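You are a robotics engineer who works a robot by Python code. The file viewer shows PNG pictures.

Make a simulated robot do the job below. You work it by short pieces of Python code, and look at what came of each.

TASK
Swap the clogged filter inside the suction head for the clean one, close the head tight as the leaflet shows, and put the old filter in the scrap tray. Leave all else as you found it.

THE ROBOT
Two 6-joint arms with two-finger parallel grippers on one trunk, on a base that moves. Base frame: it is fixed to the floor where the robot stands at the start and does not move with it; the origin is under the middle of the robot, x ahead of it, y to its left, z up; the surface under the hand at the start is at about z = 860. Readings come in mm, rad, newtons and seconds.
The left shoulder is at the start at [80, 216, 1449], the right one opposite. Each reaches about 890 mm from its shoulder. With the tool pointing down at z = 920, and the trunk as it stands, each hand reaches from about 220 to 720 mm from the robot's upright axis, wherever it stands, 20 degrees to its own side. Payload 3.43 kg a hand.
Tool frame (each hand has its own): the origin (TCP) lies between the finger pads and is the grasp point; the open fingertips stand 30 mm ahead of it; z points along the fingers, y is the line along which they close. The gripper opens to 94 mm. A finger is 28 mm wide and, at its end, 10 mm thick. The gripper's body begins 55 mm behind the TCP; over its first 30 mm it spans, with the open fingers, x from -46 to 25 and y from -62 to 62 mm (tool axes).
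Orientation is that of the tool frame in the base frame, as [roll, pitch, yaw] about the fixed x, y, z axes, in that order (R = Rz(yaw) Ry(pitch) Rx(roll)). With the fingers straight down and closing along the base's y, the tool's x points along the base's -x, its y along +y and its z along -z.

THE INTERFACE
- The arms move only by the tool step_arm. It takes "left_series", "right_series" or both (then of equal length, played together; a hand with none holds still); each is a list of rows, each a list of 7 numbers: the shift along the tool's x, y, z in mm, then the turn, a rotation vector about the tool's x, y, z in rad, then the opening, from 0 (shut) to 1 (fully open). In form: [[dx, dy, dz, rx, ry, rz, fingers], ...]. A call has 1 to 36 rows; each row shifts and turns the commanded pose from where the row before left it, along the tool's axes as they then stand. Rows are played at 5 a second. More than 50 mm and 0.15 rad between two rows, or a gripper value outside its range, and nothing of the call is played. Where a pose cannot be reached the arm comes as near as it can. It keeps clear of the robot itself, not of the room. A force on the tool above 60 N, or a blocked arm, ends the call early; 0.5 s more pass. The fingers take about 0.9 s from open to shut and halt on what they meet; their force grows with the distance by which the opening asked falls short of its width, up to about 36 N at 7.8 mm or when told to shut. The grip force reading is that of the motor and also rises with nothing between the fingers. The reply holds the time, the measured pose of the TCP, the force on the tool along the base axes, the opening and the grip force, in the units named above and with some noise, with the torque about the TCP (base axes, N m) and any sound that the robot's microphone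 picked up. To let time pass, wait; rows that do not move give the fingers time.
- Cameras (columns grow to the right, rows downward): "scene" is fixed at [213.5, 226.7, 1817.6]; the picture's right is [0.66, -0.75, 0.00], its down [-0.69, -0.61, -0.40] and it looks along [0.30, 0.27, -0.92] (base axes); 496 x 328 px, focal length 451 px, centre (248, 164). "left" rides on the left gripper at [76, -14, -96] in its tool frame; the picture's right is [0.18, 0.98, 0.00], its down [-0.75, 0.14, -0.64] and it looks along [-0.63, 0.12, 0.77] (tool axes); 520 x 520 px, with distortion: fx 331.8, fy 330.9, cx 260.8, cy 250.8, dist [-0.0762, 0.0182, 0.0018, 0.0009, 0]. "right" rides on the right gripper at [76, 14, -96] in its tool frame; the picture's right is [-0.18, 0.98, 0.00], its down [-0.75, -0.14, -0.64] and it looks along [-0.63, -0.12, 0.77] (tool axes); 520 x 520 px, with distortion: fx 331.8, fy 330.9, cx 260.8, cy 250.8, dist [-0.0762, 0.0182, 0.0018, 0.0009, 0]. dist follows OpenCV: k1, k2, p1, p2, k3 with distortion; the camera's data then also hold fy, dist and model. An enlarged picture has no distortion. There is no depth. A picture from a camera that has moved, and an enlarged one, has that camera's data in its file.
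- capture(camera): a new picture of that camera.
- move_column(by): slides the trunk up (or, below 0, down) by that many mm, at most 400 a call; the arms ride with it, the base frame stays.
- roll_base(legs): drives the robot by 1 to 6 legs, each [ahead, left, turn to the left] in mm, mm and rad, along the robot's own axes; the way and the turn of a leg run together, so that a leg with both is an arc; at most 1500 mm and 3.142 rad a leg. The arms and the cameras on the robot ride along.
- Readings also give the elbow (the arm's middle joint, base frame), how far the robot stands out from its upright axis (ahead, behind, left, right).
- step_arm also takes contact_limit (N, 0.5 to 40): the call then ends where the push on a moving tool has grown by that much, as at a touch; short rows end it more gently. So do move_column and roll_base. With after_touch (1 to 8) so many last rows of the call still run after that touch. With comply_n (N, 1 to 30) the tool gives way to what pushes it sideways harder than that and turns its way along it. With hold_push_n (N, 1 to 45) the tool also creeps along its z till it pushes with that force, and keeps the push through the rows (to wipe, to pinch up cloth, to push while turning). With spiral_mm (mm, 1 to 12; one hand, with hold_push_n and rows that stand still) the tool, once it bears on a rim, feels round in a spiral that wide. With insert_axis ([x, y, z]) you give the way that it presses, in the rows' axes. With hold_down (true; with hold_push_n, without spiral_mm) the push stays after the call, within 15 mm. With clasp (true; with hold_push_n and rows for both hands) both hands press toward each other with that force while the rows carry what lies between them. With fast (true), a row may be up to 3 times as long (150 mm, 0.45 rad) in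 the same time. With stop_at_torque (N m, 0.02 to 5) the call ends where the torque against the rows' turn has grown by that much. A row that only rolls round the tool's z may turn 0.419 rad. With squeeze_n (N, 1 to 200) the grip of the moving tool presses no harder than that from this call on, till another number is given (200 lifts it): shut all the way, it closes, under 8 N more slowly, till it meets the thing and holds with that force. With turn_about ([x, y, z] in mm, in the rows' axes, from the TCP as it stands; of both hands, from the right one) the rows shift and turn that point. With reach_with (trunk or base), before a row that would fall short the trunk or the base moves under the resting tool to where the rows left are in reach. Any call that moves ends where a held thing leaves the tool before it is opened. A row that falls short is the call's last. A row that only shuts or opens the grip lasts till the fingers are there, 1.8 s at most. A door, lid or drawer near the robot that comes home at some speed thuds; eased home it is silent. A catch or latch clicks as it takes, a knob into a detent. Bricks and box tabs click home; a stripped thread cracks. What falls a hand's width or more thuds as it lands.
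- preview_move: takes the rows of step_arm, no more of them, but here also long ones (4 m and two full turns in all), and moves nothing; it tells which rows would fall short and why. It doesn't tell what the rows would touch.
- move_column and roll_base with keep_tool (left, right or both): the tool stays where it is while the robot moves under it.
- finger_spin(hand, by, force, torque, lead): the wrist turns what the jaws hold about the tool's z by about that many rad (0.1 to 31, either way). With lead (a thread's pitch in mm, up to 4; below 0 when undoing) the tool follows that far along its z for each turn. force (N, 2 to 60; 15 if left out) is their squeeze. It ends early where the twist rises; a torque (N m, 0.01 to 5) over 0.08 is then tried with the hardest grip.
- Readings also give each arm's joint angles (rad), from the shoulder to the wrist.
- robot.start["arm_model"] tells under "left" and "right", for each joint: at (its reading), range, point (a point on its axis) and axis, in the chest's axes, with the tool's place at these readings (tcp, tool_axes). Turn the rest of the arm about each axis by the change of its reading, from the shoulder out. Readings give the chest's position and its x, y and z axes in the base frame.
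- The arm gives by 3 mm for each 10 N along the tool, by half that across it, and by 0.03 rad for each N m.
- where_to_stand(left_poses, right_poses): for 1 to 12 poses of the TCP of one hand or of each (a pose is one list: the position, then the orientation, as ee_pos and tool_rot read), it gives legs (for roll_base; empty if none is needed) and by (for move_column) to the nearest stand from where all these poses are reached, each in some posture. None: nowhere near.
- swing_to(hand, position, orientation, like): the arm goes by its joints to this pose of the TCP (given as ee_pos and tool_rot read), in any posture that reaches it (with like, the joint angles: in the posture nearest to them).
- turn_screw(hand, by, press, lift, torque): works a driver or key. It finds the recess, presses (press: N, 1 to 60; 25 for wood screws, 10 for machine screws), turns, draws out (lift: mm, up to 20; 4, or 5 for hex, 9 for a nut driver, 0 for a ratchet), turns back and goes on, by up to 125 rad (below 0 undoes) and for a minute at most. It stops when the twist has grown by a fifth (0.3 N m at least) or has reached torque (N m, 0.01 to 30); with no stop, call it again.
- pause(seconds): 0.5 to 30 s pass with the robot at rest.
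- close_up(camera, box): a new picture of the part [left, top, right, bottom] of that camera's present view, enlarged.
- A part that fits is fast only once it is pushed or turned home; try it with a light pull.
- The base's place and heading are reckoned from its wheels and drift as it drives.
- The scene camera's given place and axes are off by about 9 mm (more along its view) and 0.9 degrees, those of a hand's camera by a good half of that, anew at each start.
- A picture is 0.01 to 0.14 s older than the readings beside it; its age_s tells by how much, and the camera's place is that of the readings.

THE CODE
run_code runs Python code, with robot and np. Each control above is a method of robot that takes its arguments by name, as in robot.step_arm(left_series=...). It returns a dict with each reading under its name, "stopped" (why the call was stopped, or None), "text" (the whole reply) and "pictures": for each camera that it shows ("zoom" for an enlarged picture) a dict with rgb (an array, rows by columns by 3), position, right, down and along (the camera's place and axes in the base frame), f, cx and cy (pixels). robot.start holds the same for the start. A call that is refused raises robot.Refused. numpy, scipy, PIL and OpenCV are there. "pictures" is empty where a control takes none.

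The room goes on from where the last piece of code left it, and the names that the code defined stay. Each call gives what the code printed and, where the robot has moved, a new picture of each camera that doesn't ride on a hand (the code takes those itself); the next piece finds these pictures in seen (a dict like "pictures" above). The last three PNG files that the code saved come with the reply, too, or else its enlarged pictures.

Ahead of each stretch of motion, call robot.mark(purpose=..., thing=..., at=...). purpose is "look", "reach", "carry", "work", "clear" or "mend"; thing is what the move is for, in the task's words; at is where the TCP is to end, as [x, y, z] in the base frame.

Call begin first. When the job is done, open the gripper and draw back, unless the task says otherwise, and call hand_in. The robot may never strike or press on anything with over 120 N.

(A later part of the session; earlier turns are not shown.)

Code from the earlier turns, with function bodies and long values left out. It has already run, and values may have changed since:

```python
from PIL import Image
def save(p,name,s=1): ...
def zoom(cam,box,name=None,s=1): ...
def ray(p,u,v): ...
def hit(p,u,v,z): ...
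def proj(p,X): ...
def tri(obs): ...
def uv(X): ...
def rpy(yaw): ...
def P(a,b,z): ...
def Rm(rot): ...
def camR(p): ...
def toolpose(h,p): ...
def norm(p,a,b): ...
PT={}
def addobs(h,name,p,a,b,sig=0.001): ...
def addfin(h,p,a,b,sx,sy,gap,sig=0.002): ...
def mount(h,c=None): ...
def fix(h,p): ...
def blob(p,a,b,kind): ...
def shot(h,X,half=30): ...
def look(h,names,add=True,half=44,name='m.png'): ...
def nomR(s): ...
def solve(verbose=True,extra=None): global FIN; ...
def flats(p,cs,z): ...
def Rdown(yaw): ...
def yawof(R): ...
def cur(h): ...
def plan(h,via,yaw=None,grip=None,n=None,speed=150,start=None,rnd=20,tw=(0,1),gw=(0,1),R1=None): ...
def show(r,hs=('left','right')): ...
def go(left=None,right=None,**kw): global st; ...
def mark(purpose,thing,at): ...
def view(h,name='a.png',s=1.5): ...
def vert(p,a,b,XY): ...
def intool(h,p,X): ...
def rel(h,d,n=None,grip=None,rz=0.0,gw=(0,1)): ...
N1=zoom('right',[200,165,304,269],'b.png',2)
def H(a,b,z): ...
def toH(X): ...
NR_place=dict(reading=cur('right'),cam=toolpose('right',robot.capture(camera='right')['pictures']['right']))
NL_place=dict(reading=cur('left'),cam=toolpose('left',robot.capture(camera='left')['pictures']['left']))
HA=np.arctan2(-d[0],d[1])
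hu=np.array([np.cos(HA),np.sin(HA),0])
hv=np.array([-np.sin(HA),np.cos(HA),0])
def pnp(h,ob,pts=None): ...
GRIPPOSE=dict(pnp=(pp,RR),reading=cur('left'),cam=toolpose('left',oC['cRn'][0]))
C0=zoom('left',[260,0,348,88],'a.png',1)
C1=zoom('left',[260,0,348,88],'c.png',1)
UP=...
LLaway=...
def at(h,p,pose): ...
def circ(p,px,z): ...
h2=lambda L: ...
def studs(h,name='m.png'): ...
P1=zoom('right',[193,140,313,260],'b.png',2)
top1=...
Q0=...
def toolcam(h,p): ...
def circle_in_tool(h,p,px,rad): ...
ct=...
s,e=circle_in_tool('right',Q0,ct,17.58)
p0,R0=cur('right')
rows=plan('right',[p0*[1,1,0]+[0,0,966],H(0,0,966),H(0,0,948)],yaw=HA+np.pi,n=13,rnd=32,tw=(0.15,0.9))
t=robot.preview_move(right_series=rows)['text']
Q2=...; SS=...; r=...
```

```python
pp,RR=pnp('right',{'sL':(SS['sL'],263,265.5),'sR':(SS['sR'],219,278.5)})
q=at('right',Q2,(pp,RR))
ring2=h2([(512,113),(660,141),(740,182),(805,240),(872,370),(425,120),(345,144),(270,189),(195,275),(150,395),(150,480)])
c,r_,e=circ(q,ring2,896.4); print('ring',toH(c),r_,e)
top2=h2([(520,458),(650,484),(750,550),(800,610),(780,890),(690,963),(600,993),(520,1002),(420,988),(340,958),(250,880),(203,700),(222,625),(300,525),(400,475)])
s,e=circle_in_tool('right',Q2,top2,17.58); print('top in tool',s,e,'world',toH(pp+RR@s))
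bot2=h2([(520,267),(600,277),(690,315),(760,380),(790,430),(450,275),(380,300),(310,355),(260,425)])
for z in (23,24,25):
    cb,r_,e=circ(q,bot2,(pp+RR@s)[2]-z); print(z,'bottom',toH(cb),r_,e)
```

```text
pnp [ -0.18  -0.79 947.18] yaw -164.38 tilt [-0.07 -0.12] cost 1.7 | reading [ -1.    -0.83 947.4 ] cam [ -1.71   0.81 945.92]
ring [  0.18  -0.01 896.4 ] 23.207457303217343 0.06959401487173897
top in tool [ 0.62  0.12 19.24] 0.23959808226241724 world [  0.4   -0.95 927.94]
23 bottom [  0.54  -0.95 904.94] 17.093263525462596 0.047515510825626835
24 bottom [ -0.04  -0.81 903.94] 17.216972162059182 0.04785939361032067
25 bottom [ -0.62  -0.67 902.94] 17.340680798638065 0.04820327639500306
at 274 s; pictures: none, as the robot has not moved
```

```python
d=RR.T@(0.8*hv+0.0*hu)
rows=[[d[0],d[1],2,0,0,0,0]]+[[0,0,2,0,0,0,0]]*7+[[0,0,1.2,0,0,0,0]]*6
r=go(right=rows,contact_limit=4)
view('right','a.png'); Q3=zoom('right',[193,140,313,260],'b.png',2); SS=studs('right')
```

```text
t 277.4 stopped stopped in row 13 (right hand): the force on the tool changed by as much as was asked; the commanded pose now lies on the row's line, as far along as the tool got
right [560.3, 316.8, 928.4] yaw -164.3 tilt [-0.05 -0.05] F [0.8, 0.4, 1.9] T [0.0, -0.05, 0.02] gap 33.8 9.4 j [-0.538, 0.201, 0.0, 1.592, 0.0, -1.792, -2.581]
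  > right joints allow a turn about the tool's z of: [5.585, -0.349]
  > stopped in row 13 (right hand): the force on the tool changed by as much as was asked; the commanded pose now lies on the row's line, as far along as the tool got
sL 265.1992929895016 257.4312512105274
sR 254.10363229208087 262.53209326752403
at 277 s; pictures: scene, a.png, b.png, m.png
```

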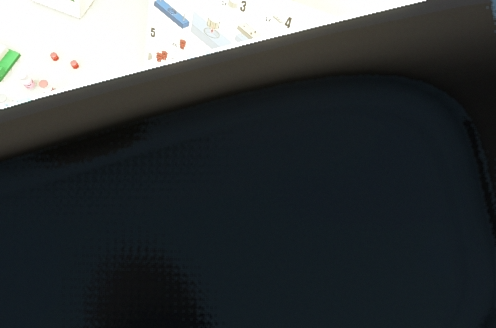

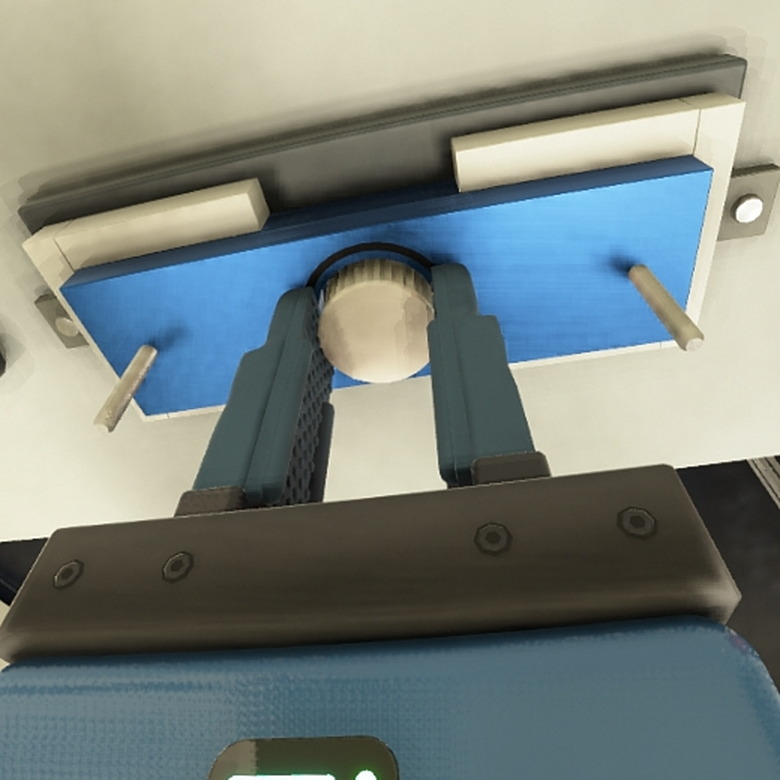

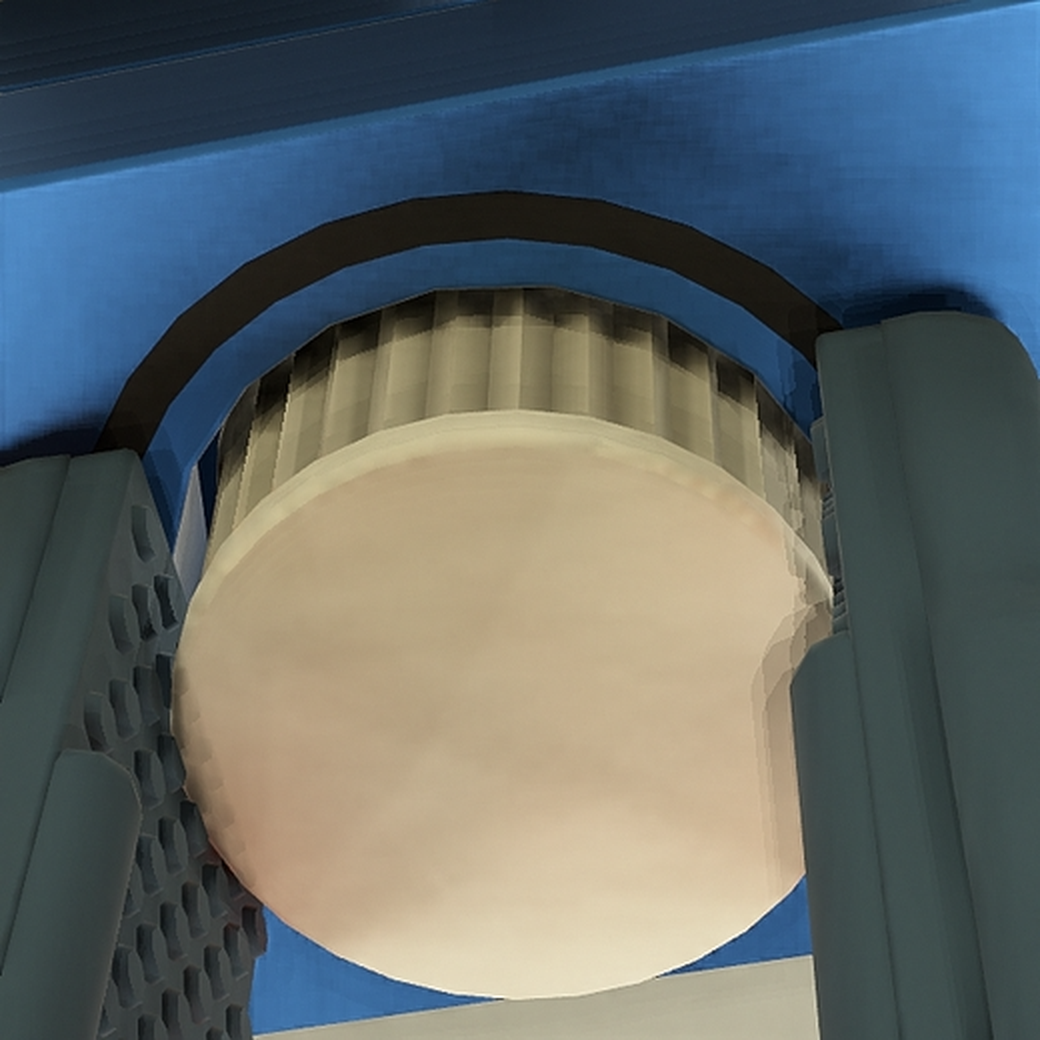

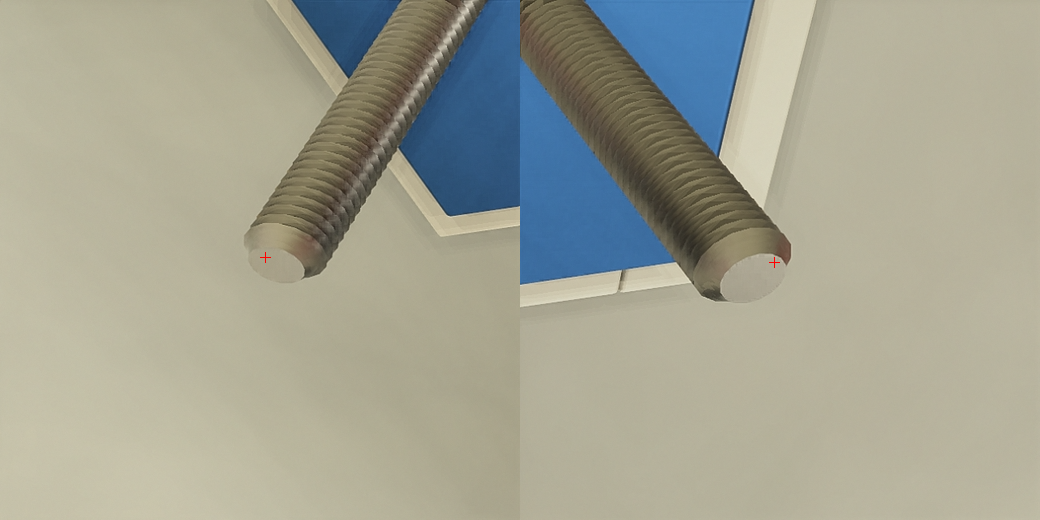

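```python
p0,R0=cur('right')
mark('clear','clean filter',p0+[0,0,40])
r=go(right=[[0,0,0,0,0,0,47/94]])
Q4=zoom('right',[193,140,313,260],'a.png',2)
NP=(NR_place['reading'][0]+NR_place['cam'][0])/2; print(NP,toH(NP))
mark('reach','right thumb nut',NP)
rows=plan('right',[p0*[1,1,0]+[0,0,968],NP*[1,1,0]+[0,0,968],NP+[0,0,24]],yaw=np.radians(181.3),n=10,rnd=30,tw=(0.2,0.9))
t=robot.preview_move(right_series=rows)['text']; print(t)
if 'every row' in t:
    r=go(right=rows)
    view('right','b.png'); N3=zoom('right',[200,135,304,239],'c.png',2)
```

```text
t 278.2 stopped None
right [560.1, 316.6, 928.2] yaw -164.3 tilt [-0.16 -0.08] F [0.2, -0.9, -0.2] T [-0.02, -0.01, 0.01] gap 46.7 0.1 j [-0.538, 0.199, 0.0, 1.592, 0.0, -1.792, -2.581]
  > left_mean force: [-0.06, -0.04, -5.05]
  > right_mean force: [0.21, -0.05, 0.58]
  > right joints allow a turn about the tool's z of: [5.585, -0.349]
[668.5  254.79 894.11] [ 87.1  -88.65 894.11]
every row is in reach
t 280.5 stopped None
right [668.3, 253.9, 918.4] yaw -178.4 tilt [0.4 0.1] F [0.1, 0.2, -0.3] T [-0.01, -0.03, 0.03] gap 46.7 0.0 j [-0.276, 0.318, 0.0, 1.395, -0.003, -1.707, -2.599]
  > right joints allow a turn about the tool's z of: [5.585, -0.349]
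at 281 s; pictures: scene, a.png, b.png, c.png
```

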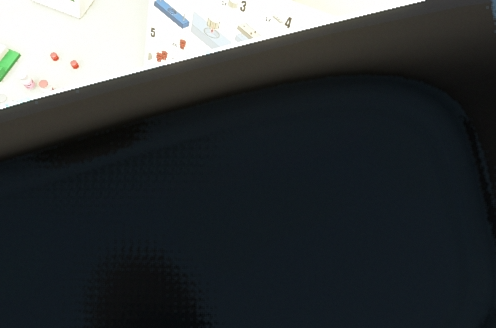

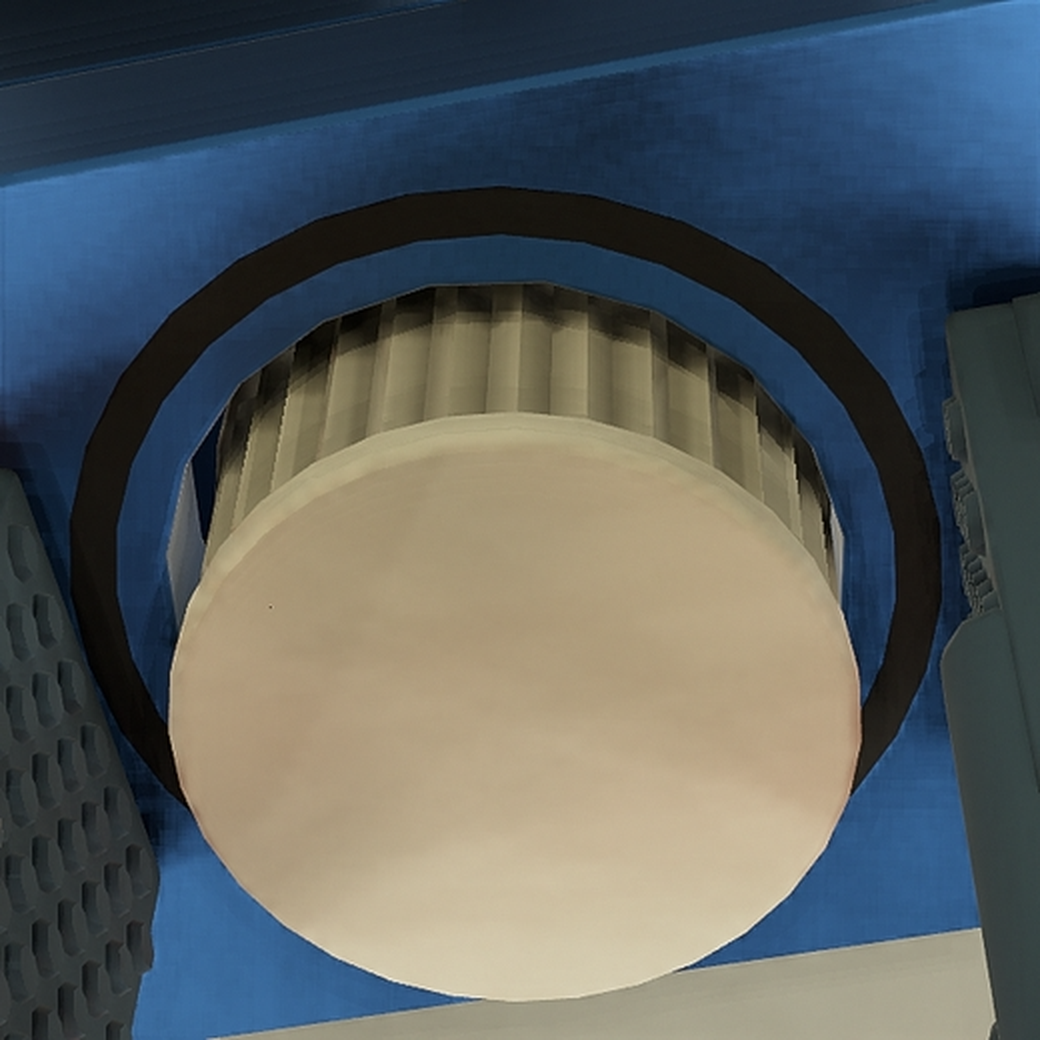

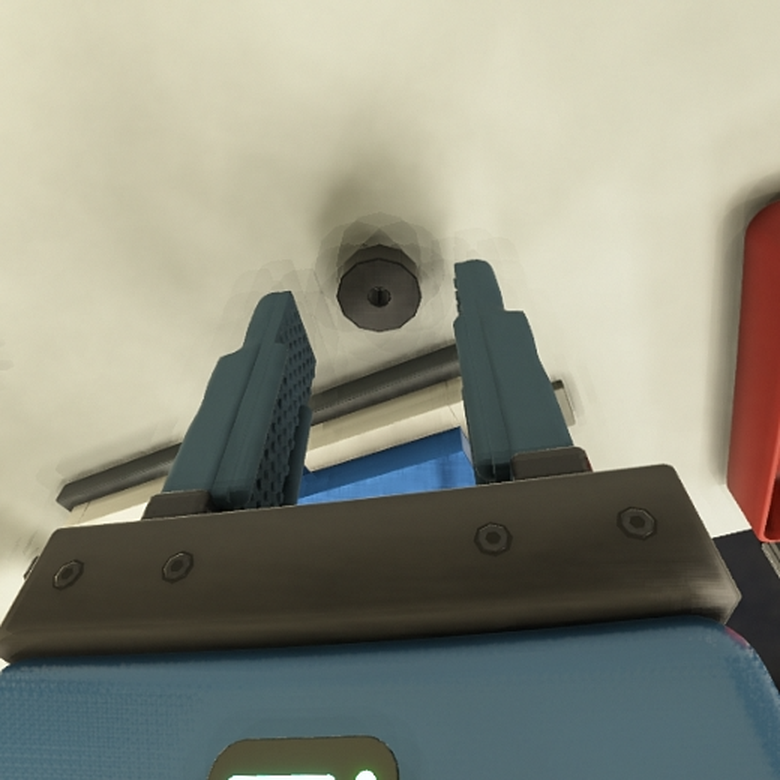

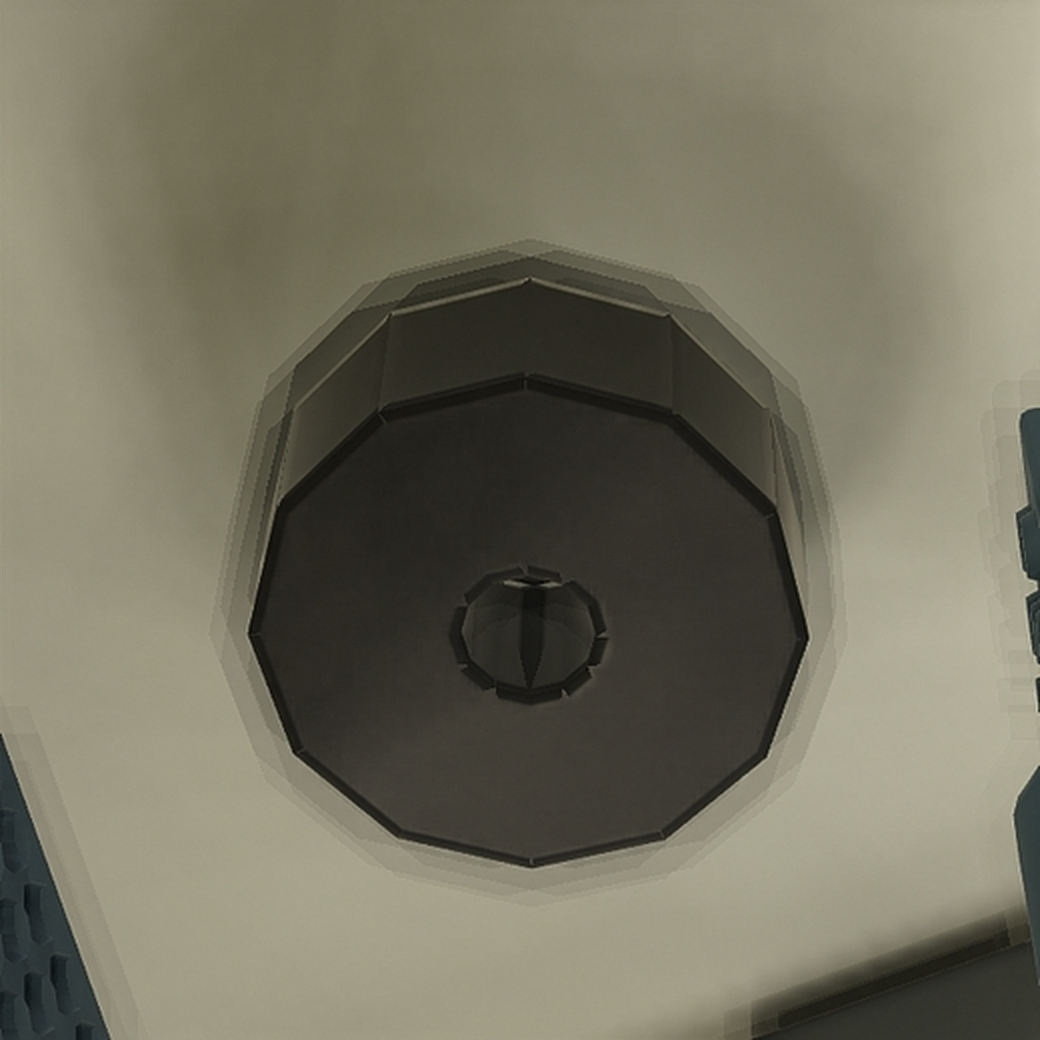

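```python
print('earlier N1',circle_in_tool('right',N1,h2([(541,351),(713,388),(823,505),(853,644),(797,766),(678,851),(525,875),(374,839),(258,747),(211,619),(246,490),(370,381)]),14.0))
cs=h2([(526,375),(677,408),(777,511),(809,639),(768,757),(665,838),(532,868),(398,837),(295,754),(249,635),(279,507),(378,408)])
s,e=circle_in_tool('right',N3,cs,14.0); print(s,e,cur('right')[0][2]-s[2])
q=toolcam('right',N3); X=np.array([hit(q,a,b,-s[2]) for a,b in cs]); an=np.arctan2(*(X-X.mean(0))[:,1::-1].T); ph=np.degrees(np.angle(np.exp(12j*an).mean())/12); print('corner phase',ph)
```

```text
earlier N1 (array([-1.45, -0.01, 19.28]), np.float64(0.11497543167894606))
[-1.62 -0.86 44.4 ] 0.10274831476771135 873.9979582016718
corner phase -10.92120031568276
at 281 s; pictures: none, as the robot has not moved
```

```python
r=go(right=rel('right',[-1.3,-0.8,24.4],n=4,rz=np.radians(-4)))
r=go(right=[[0,0,0,0,0,0,0]],squeeze_n=20)
N4=zoom('right',[200,165,304,269],'a.png',2)
```

```text
t 281.6 stopped None
right [668.0, 255.1, 894.9] yaw -174.4 tilt [ 0.12 -0.02] F [-0.2, 0.2, -0.5] T [0.0, -0.02, -0.03] gap 46.7 0.0 j [-0.279, 0.319, 0.0, 1.316, -0.003, -1.632, -2.665]
  > right joints allow a turn about the tool's z of: [5.585, -0.349]
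t 283.3 stopped None
right [668.2, 254.9, 894.8] yaw -174.3 tilt [0.44 0.19] F [0.3, -0.2, 0.4] T [0.01, 0.0, 0.02] gap 26.1 21.4 j [-0.278, 0.318, 0.0, 1.319, -0.002, -1.63, -2.665]
  > left_mean force: [-0.01, -0.09, -5.24]
  > right_mean force: [0.05, 0.11, 0.22]
  > right joints allow a turn about the tool's z of: [5.585, -0.349]
at 283 s; pictures: scene, a.png
```

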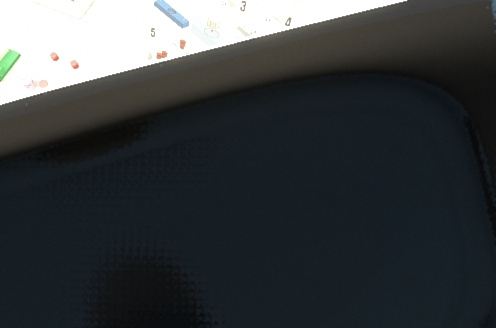

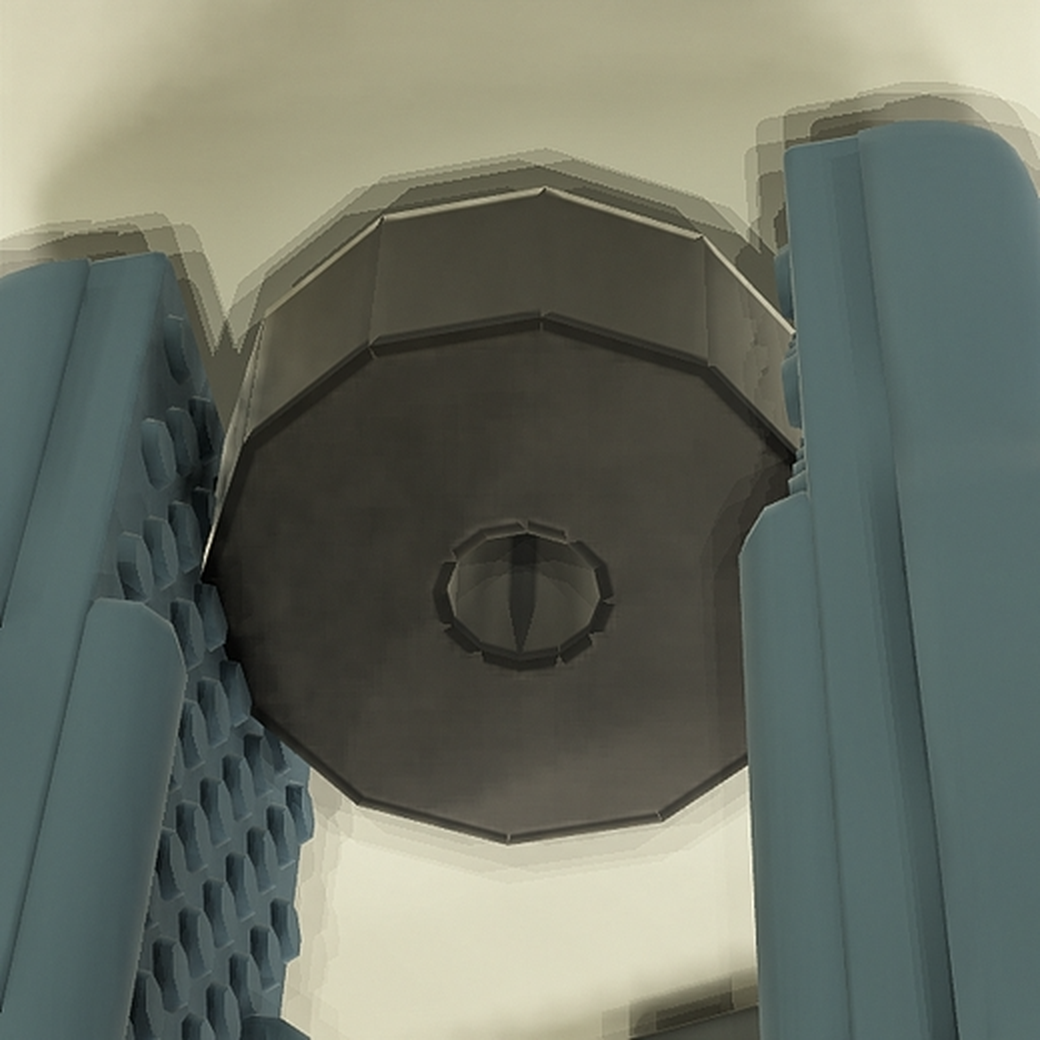

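```python
sN,e=circle_in_tool('right',N4,h2([(542,313),(711,355),(659,821),(509,843),(358,804),(204,576),(246,432),(370,341)]),14.0); print('nut in tool',sN,e)
ll=[[-row[0],-row[1],-row[2],0,0,0,0] for row in LLaway[::-1]]
p0,_=cur('right')
rr=plan('right',[p0+[0,0,45],H(70,-195,968)],yaw=np.radians(174),n=9,rnd=30); rr+=[[0,0,0,0,0,0,0]]*(len(ll)-len(rr))
t=robot.preview_move(left_series=ll,right_series=rr)['text']; print(t)
if 'every row' in t:
    mark('carry','cover of the suction head',H(0,0,932.5))
    r=go(left=ll,right=rr)
    C2=zoom('left',[260,0,348,88]); z1n=zoom('left',[0,170,130,300]); z2n=zoom('left',[150,0,280,130])
    Image.fromarray(np.vstack([np.hstack([C1['rgb'],C2['rgb']]),np.hstack([UP['z1']['rgb'],z1n['rgb']])]).astype('uint8')).save('a.png')
    view('left','b.png'); view('right','c.png')
    print(UP['reading'][0],UP['cam'][0],toolpose('left',C2)[0])
```

```text
nut in tool [ 0.27  0.07 19.49] 0.10753792499663674
every row is in reach
t 286.2 stopped None
left [562.4, 317.1, 981.1] yaw 105.7 tilt [-0.09 -0.02] F [0.4, 0.7, -4.8] T [-0.03, 0.02, 0.0] gap 55.9 35.9 j [-0.522, 0.223, 0.0, 1.73, 0.003, -1.953, 2.072]
right [680.5, 147.9, 968.5] yaw 174.0 tilt [0.01 0.09] F [-0.4, -1.1, 0.1] T [0.01, 0.02, -0.03] gap 26.1 21.0 j [-0.051, 0.237, 0.0, 1.669, 0.003, -1.906, -2.688]
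  > left joints allow a turn about the tool's z of: [5.061, -0.873]
  > right joints allow a turn about the tool's z of: [5.585, -0.175]
[561.2 317.7 980.6] [562.15 315.82 981.28] [562.11 317.19 982.33]
at 286 s; pictures: scene, a.png, b.png, c.png
```

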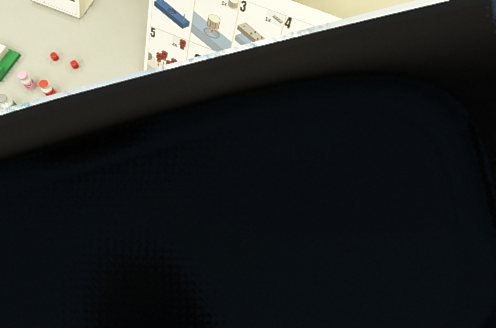

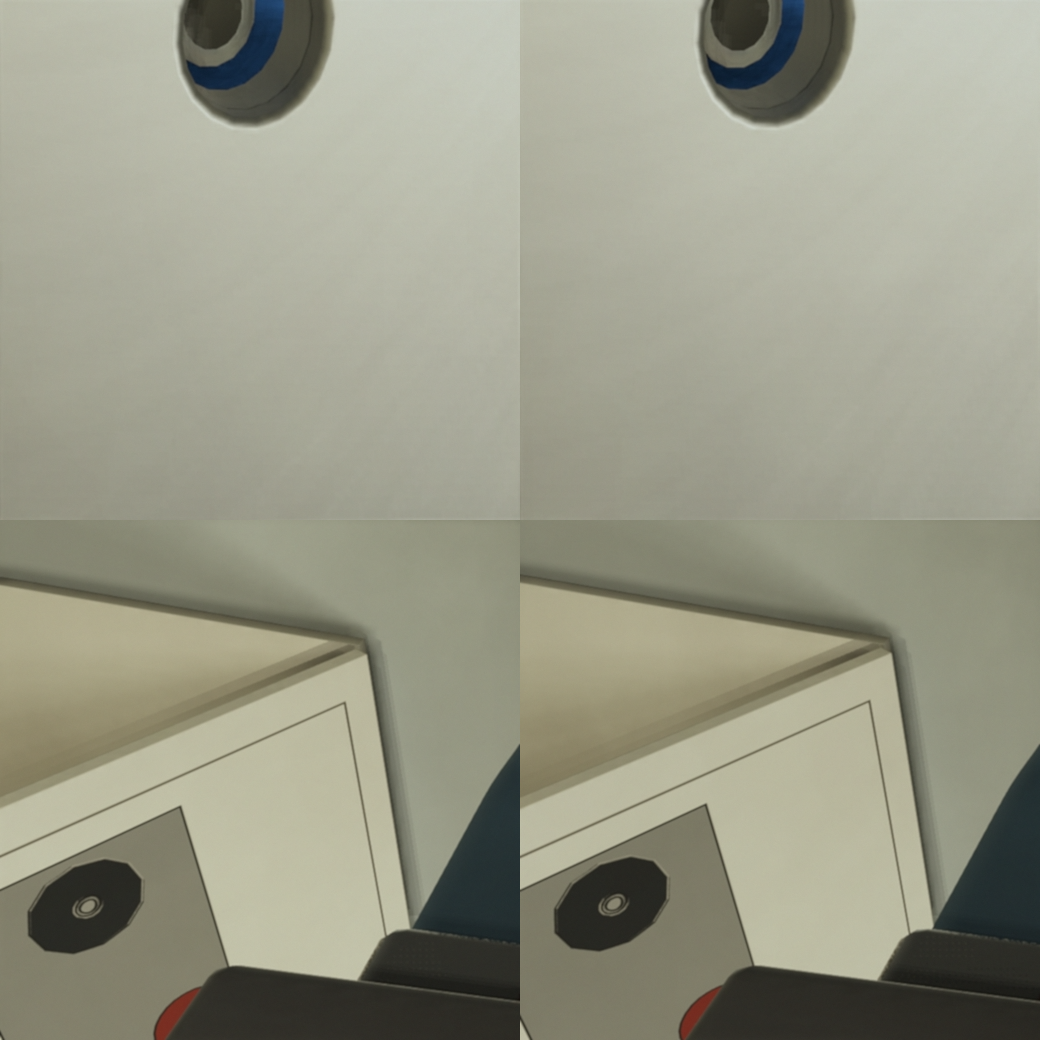

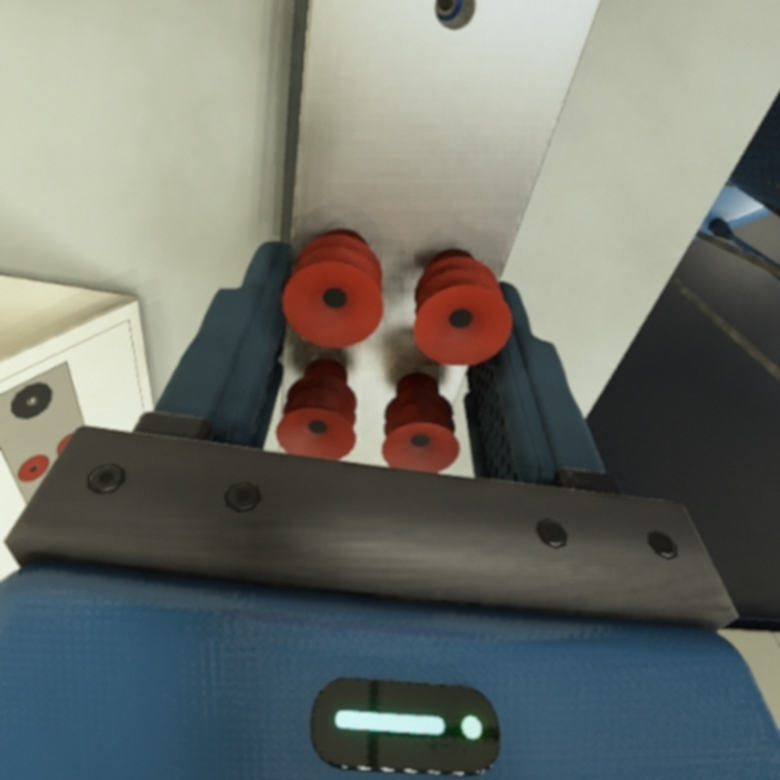

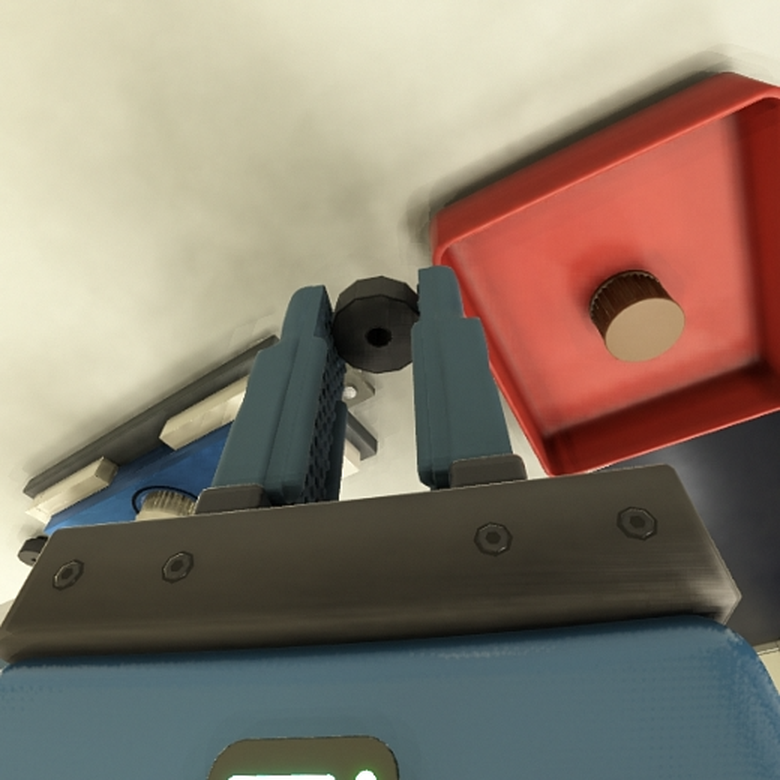

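```python
rows=[[0,0.35,4,0,0,0,0],[0,0,3,0,0,0,0],[0,0,2.5,0,0,0,0],[0,0,2.5,0,0,0,0],[0,0,3,0,0,0,0],[0,0,4,0,0,0,0],[0,0,4,0,0,0,0]]+[[0,0,3,0,0,0,0]]*6+[[0,0,1.5,0,0,0,0]]*9
r=go(left=rows,contact_limit=9)
C3=zoom('left',[260,0,348,88])
Image.fromarray(np.hstack([C0['rgb'],C3['rgb']]).astype('uint8')).save('a.png')
view('left','b.png'); view('right','c.png')
print(GRIPPOSE['reading'][0],GRIPPOSE['cam'][0],toolpose('left',C3)[0])
```

```text
t 291.2 stopped stopped in row 22 (left hand): the force on the tool changed by as much as was asked; the commanded pose now lies on the row's line, as far along as the tool got
left [562.2, 316.4, 932.3] yaw 105.8 tilt [-0.11 -0.15] F [0.2, 1.1, -5.9] T [-0.02, 0.02, 0.0] gap 55.9 36.3 j [-0.522, 0.197, 0.0, 1.607, 0.003, -1.806, 2.073]
  > left joints allow a turn about the tool's z of: [5.061, -0.873]
  > stopped in row 22 (left hand): the force on the tool changed by as much as was asked; the commanded pose now lies on the row's line, as far along as the tool got
[562.4 318.5 932.9] [561.95 315.79 932.55] [562.5  316.47 933.73]
at 291 s; pictures: scene, a.png, b.png, c.png
```

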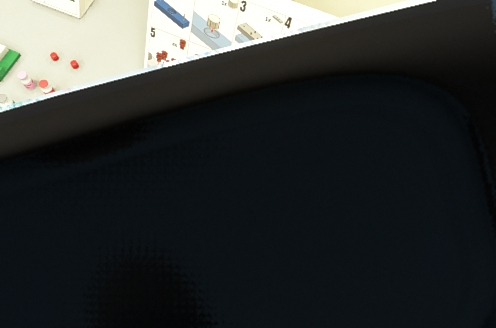

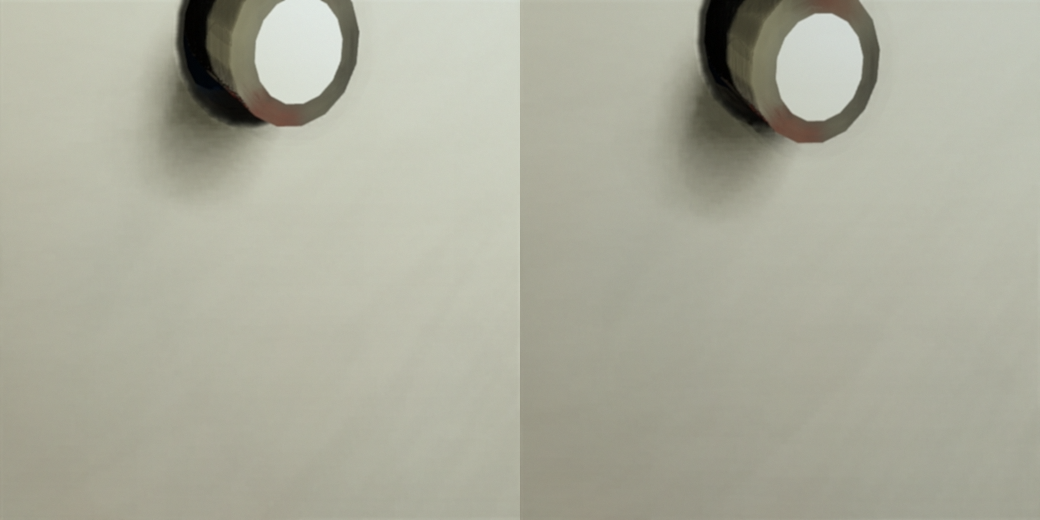

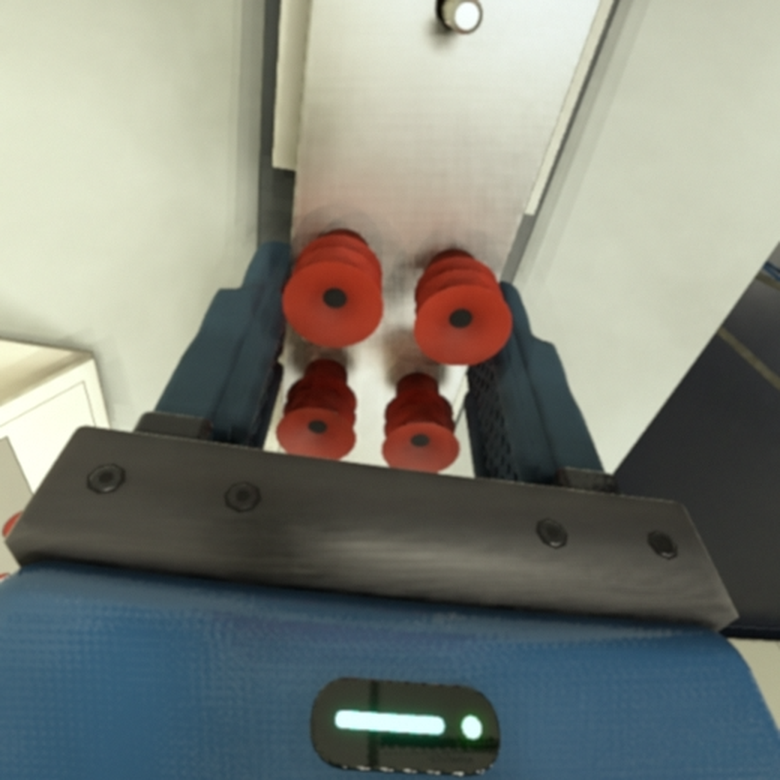

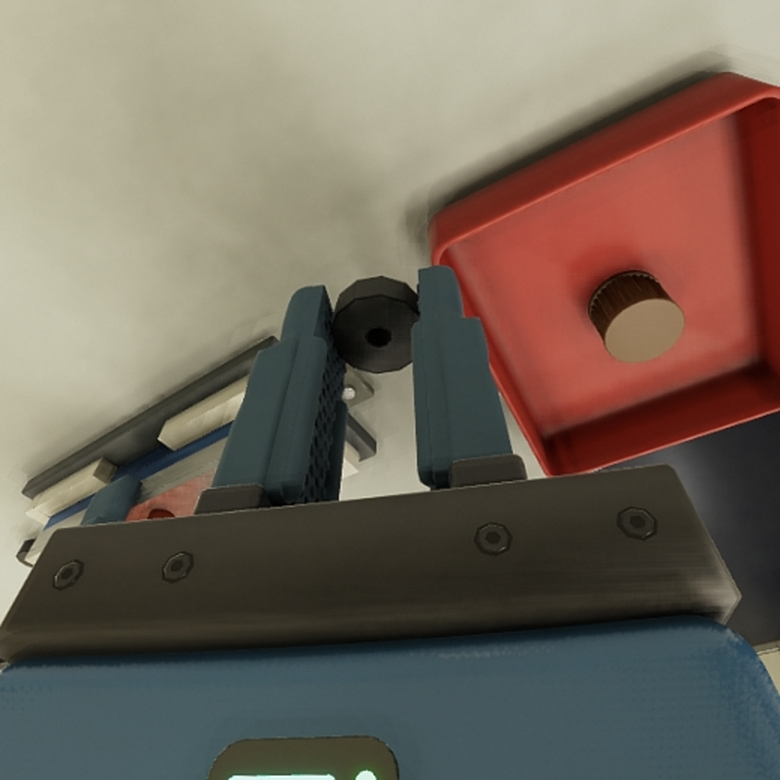

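```python
p0,_=cur('left')
mark('clear','cover of the suction head',p0+[0,0,47])
r=go(left=[[0,0,0,0,0,0,72/94]])
view('left','a.png')
NPL=(NL_place['reading'][0]+NL_place['cam'][0])/2; print(NPL,toH(NPL))
n=14
ll=plan('left',[p0*[1,1,0]+[0,0,982],NPL*[1,1,0]+[0,0,982],NPL+[0,0,24]],yaw=np.radians(122),grip=47/94,n=n,rnd=32,tw=(0.3,0.9),gw=(0.45,0.55))
rr=[[0,0,0,0,0,0,0]]*6+plan('right',[PT['sR']*[1,1,0]+[0,0,974]+12*(-hv),PT['sR']*[1,1,0]+[0,0,973]],yaw=np.radians(190),n=8)
t=robot.preview_move(left_series=ll,right_series=rr)['text']; print(t, np.array(ll)[:,[0,1,2,6]])
```

```text
t 292.4 stopped None
left [562.2, 318.1, 932.6] yaw 105.7 tilt [-0.11 -0.15] F [-0.1, -0.2, -0.6] T [0.02, 0.0, 0.03] gap 71.8 0.0 j [-0.522, 0.195, 0.0, 1.607, 0.003, -1.805, 2.073]
  > left_mean force: [0.12, 0.16, -0.89]
  > right_mean force: [0.07, 0.03, -0.04]
  > left joints allow a turn about the tool's z of: [5.061, -0.873]
[505.47 488.66 896.15] [ -5.59 180.95 896.15]
every row is in reach [[  0.14   0.05  -3.9    0.77]
 [  0.38   0.13 -10.93   0.77]
 [ -1.5    0.29 -16.64   0.77]
 [-13.85   0.82 -15.37   0.77]
 [-24.66   1.13  -2.63   0.77]
 [-27.33   1.01  -0.05   0.77]
 [-28.52   0.31  -0.05   0.63]
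 [-28.5   -0.84  -0.04   0.5 ]
 [-27.26  -2.12   0.14   0.5 ]
 [-21.95  -2.84   9.84   0.5 ]
 [ -6.09  -1.09  20.18   0.5 ]
 [ -0.09  -0.02  16.8    0.5 ]
 [ -0.    -0.    10.94   0.5 ]
 [  0.    -0.     3.91   0.5 ]]
at 292 s; pictures: scene, a.png
```

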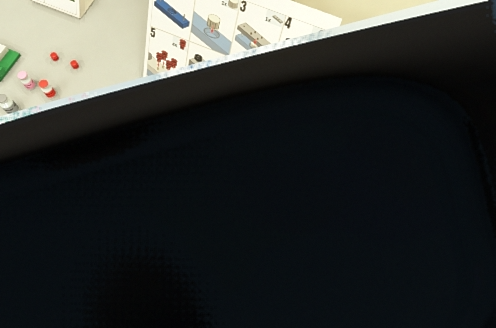

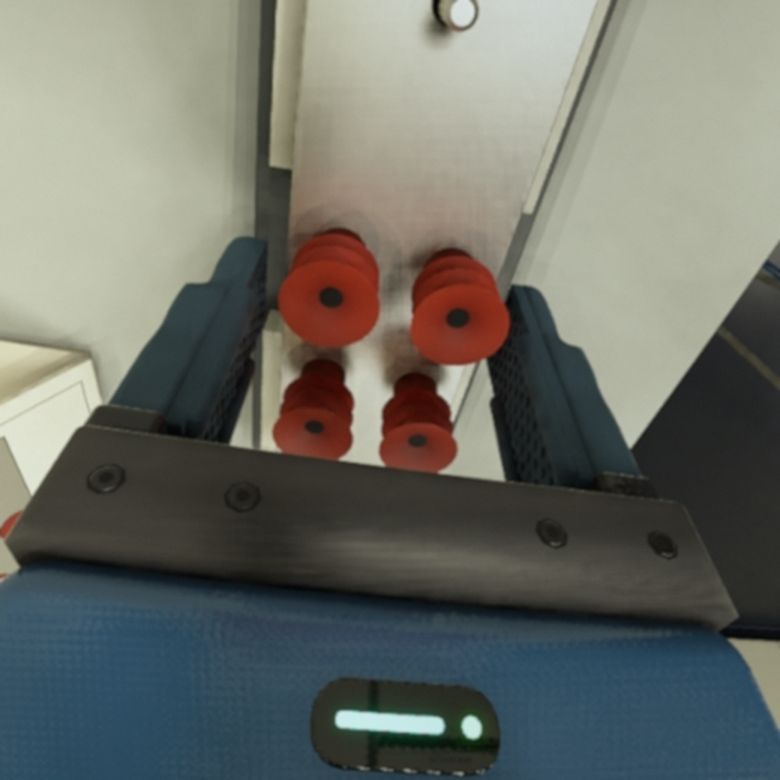

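```python
mark('carry','right thumb nut',PT['sR']+[0,0,25])
r=go(left=ll,right=rr)
view('right','a.png'); M3=zoom('left',[205,125,309,229],'b.png',2)
N5=zoom('right',[200,135,304,239],'c.png',2)
oR=look('right',['cLn','cRf','cLf'],add=False,name='/tmp/m.png')
```

```text
t 295.5 stopped None
left [503.5, 488.6, 920.1] yaw 121.7 tilt [-0.03  0.12] F [0.4, 0.0, 0.1] T [0.0, 0.0, -0.01] gap 46.9 0.1 j [-0.087, 0.024, 0.0, 1.778, -0.002, -1.803, 1.916]
right [582.8, 241.5, 974.6] yaw -170.3 tilt [0.03 0.16] F [0.0, -0.1, -0.2] T [0.01, -0.01, -0.03] gap 26.1 21.3 j [-0.365, 0.127, 0.0, 1.831, 0.003, -1.958, -2.651]
  > left joints allow a turn about the tool's z of: [4.887, -1.047]
  > right joints allow a turn about the tool's z of: [5.585, -0.349]
cLn px off 5.9 area 1656 hit-PT [-0.58  0.6   0.  ]
cRf px off 4.2 area 2762 hit-PT [-0.37  0.26  0.  ]
cLf px off 5.1 area 2144 hit-PT [-0.36  0.52  0.  ]
at 295 s; pictures: scene, b.png, c.png, m.png
```

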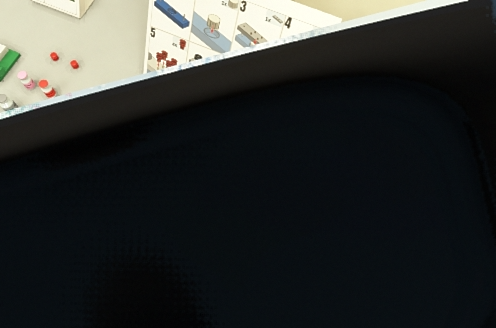

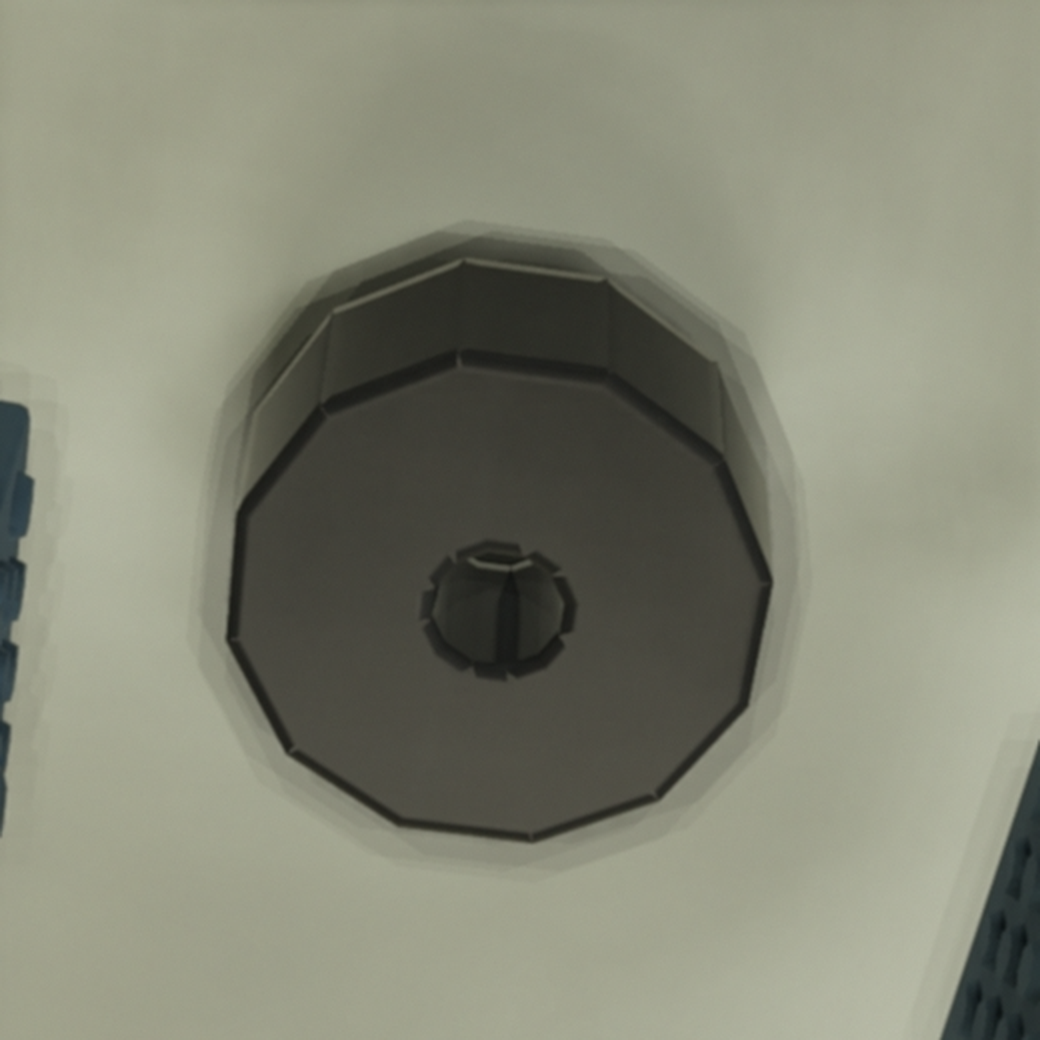

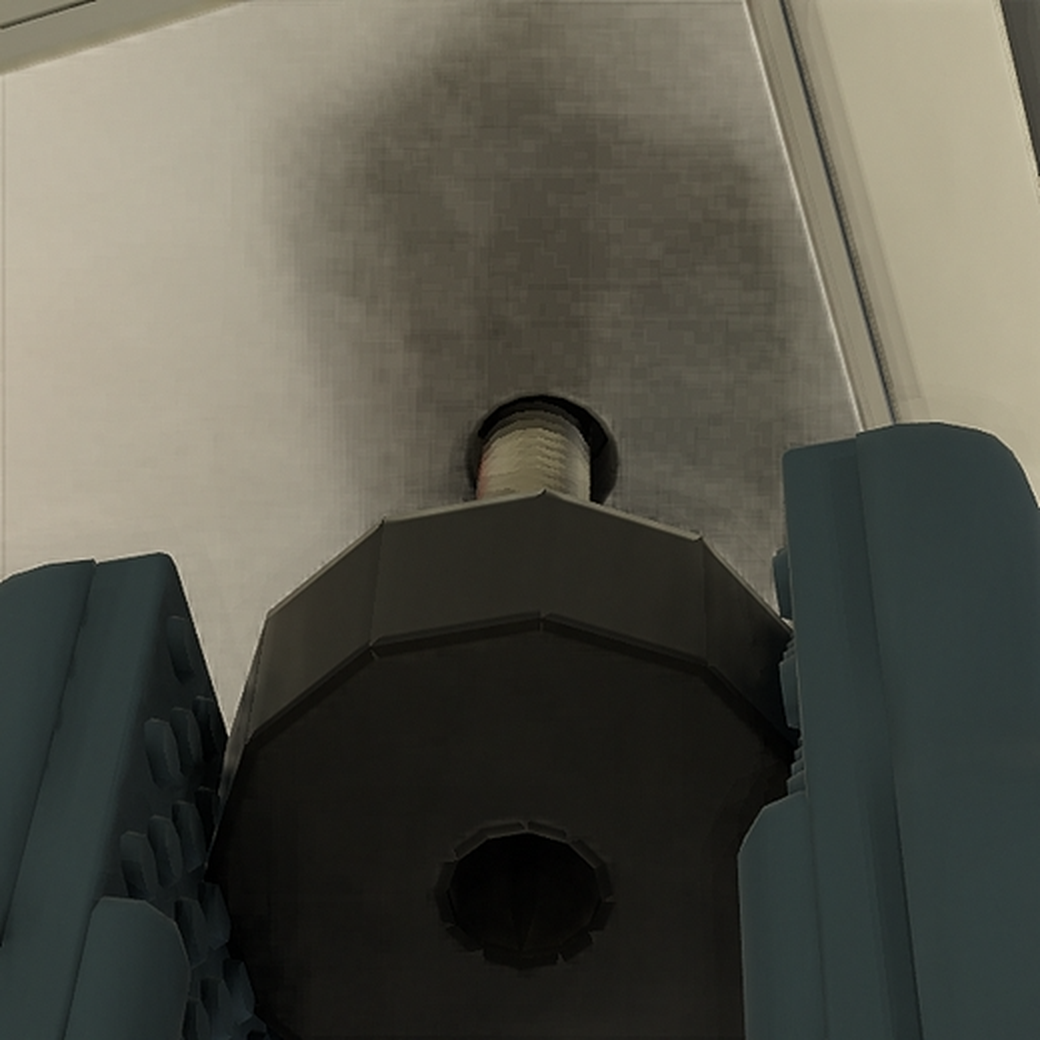

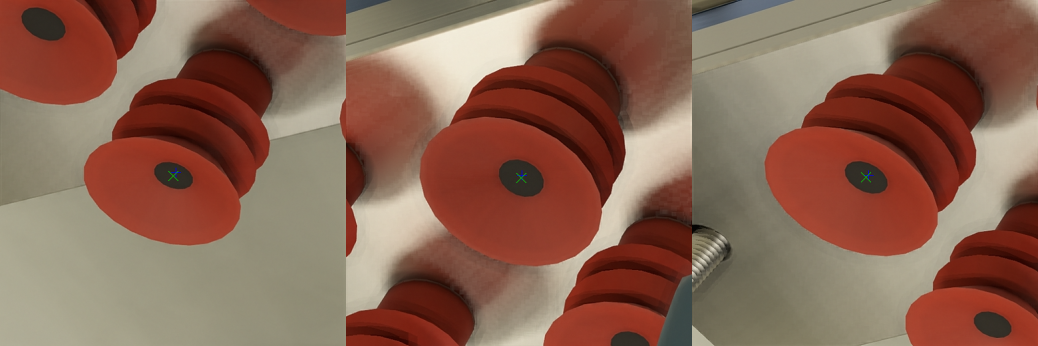

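```python
pp,RR=pnp('right',oR)
q=at('right',N5,(pp,RR))
print('stud by cups, in tool',RR.T@(PT['sR']-pp))
hole=h2([(540,394),(585,405),(612,435),(619,465),(608,500),(495,406),(472,435),(466,465),(475,495)])
c,r_,e=circ(q,hole,915.7); print('hole',toH(c),r_,e,RR.T@(c-pp))
print('shaft',toH(hit(q,534/2,468/2,915.7)))
print('nut axis at stud tip',toH(pp+RR@np.array([sN[0],sN[1],pp[2]-932])))
```

```text
pnp [ -0.43 -78.09 974.82] yaw -170.23 tilt [-0.02  0.16] cost 0.8 | reading [  1.04 -77.94 974.6 ] cam [ -0.41 -78.11 975.42]
stud by cups, in tool [ 0.3  -0.36 42.78]
hole [ -0.55 -77.68 915.7 ] 4.050902686515796 0.028764193322963868 [-0.17 -0.22 59.12]
shaft [ -0.67 -77.18 915.7 ]
nut axis at stud tip [ -0.15 -78.06 932.  ]
at 295 s; pictures: none, as the robot has not moved
```

```python
d=RR.T@(0.6*hv-0.1*hu)
rows=[[d[0],d[1],2.5,0,0,0,0],[0,0,2.5,0,0,0,0]]+[[0,0,2,0,0,0,0]]*5+[[0,0,1.2,0,0,0,0]]*7
r=go(right=rows,contact_limit=4)
view('right','a.png'); N6=zoom('right',[200,165,304,269],'b.png',2)
oR=look('right',['cLn','cRf','cLf'],add=False,name='m.png'); pp,RR=pnp('right',oR)
```

```text
t 298.2 stopped stopped in row 11 (right hand): the force on the tool changed by as much as was asked; the commanded pose now lies on the row's line, as far along as the tool got
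right [581.0, 242.3, 956.3] yaw -170.3 tilt [0.01 0.27] F [-0.5, 0.4, 0.9] T [0.01, 0.0, 0.02] gap 26.0 20.4 j [-0.367, 0.115, 0.0, 1.789, 0.003, -1.902, -2.649]
  > right joints allow a turn about the tool's z of: [5.585, -0.349]
  > stopped in row 11 (right hand): the force on the tool changed by as much as was asked; the commanded pose now lies on the row's line, as far along as the tool got
cLn px off 6.5 area 1773 hit-PT [ 0.76 -0.58  0.  ]
cRf px off 8.0 area 3164 hit-PT [ 0.5  -0.61  0.  ]
cLf px off 7.8 area 2384 hit-PT [ 0.66 -0.73  0.  ]
pnp [ -0.87 -77.26 956.56] yaw -170.26 tilt [0.02 0.3 ] cost 0.6 | reading [ -0.47 -76.68 956.3 ] cam [ -0.8  -77.67 956.16]
at 298 s; pictures: scene, a.png, b.png, m.png
```

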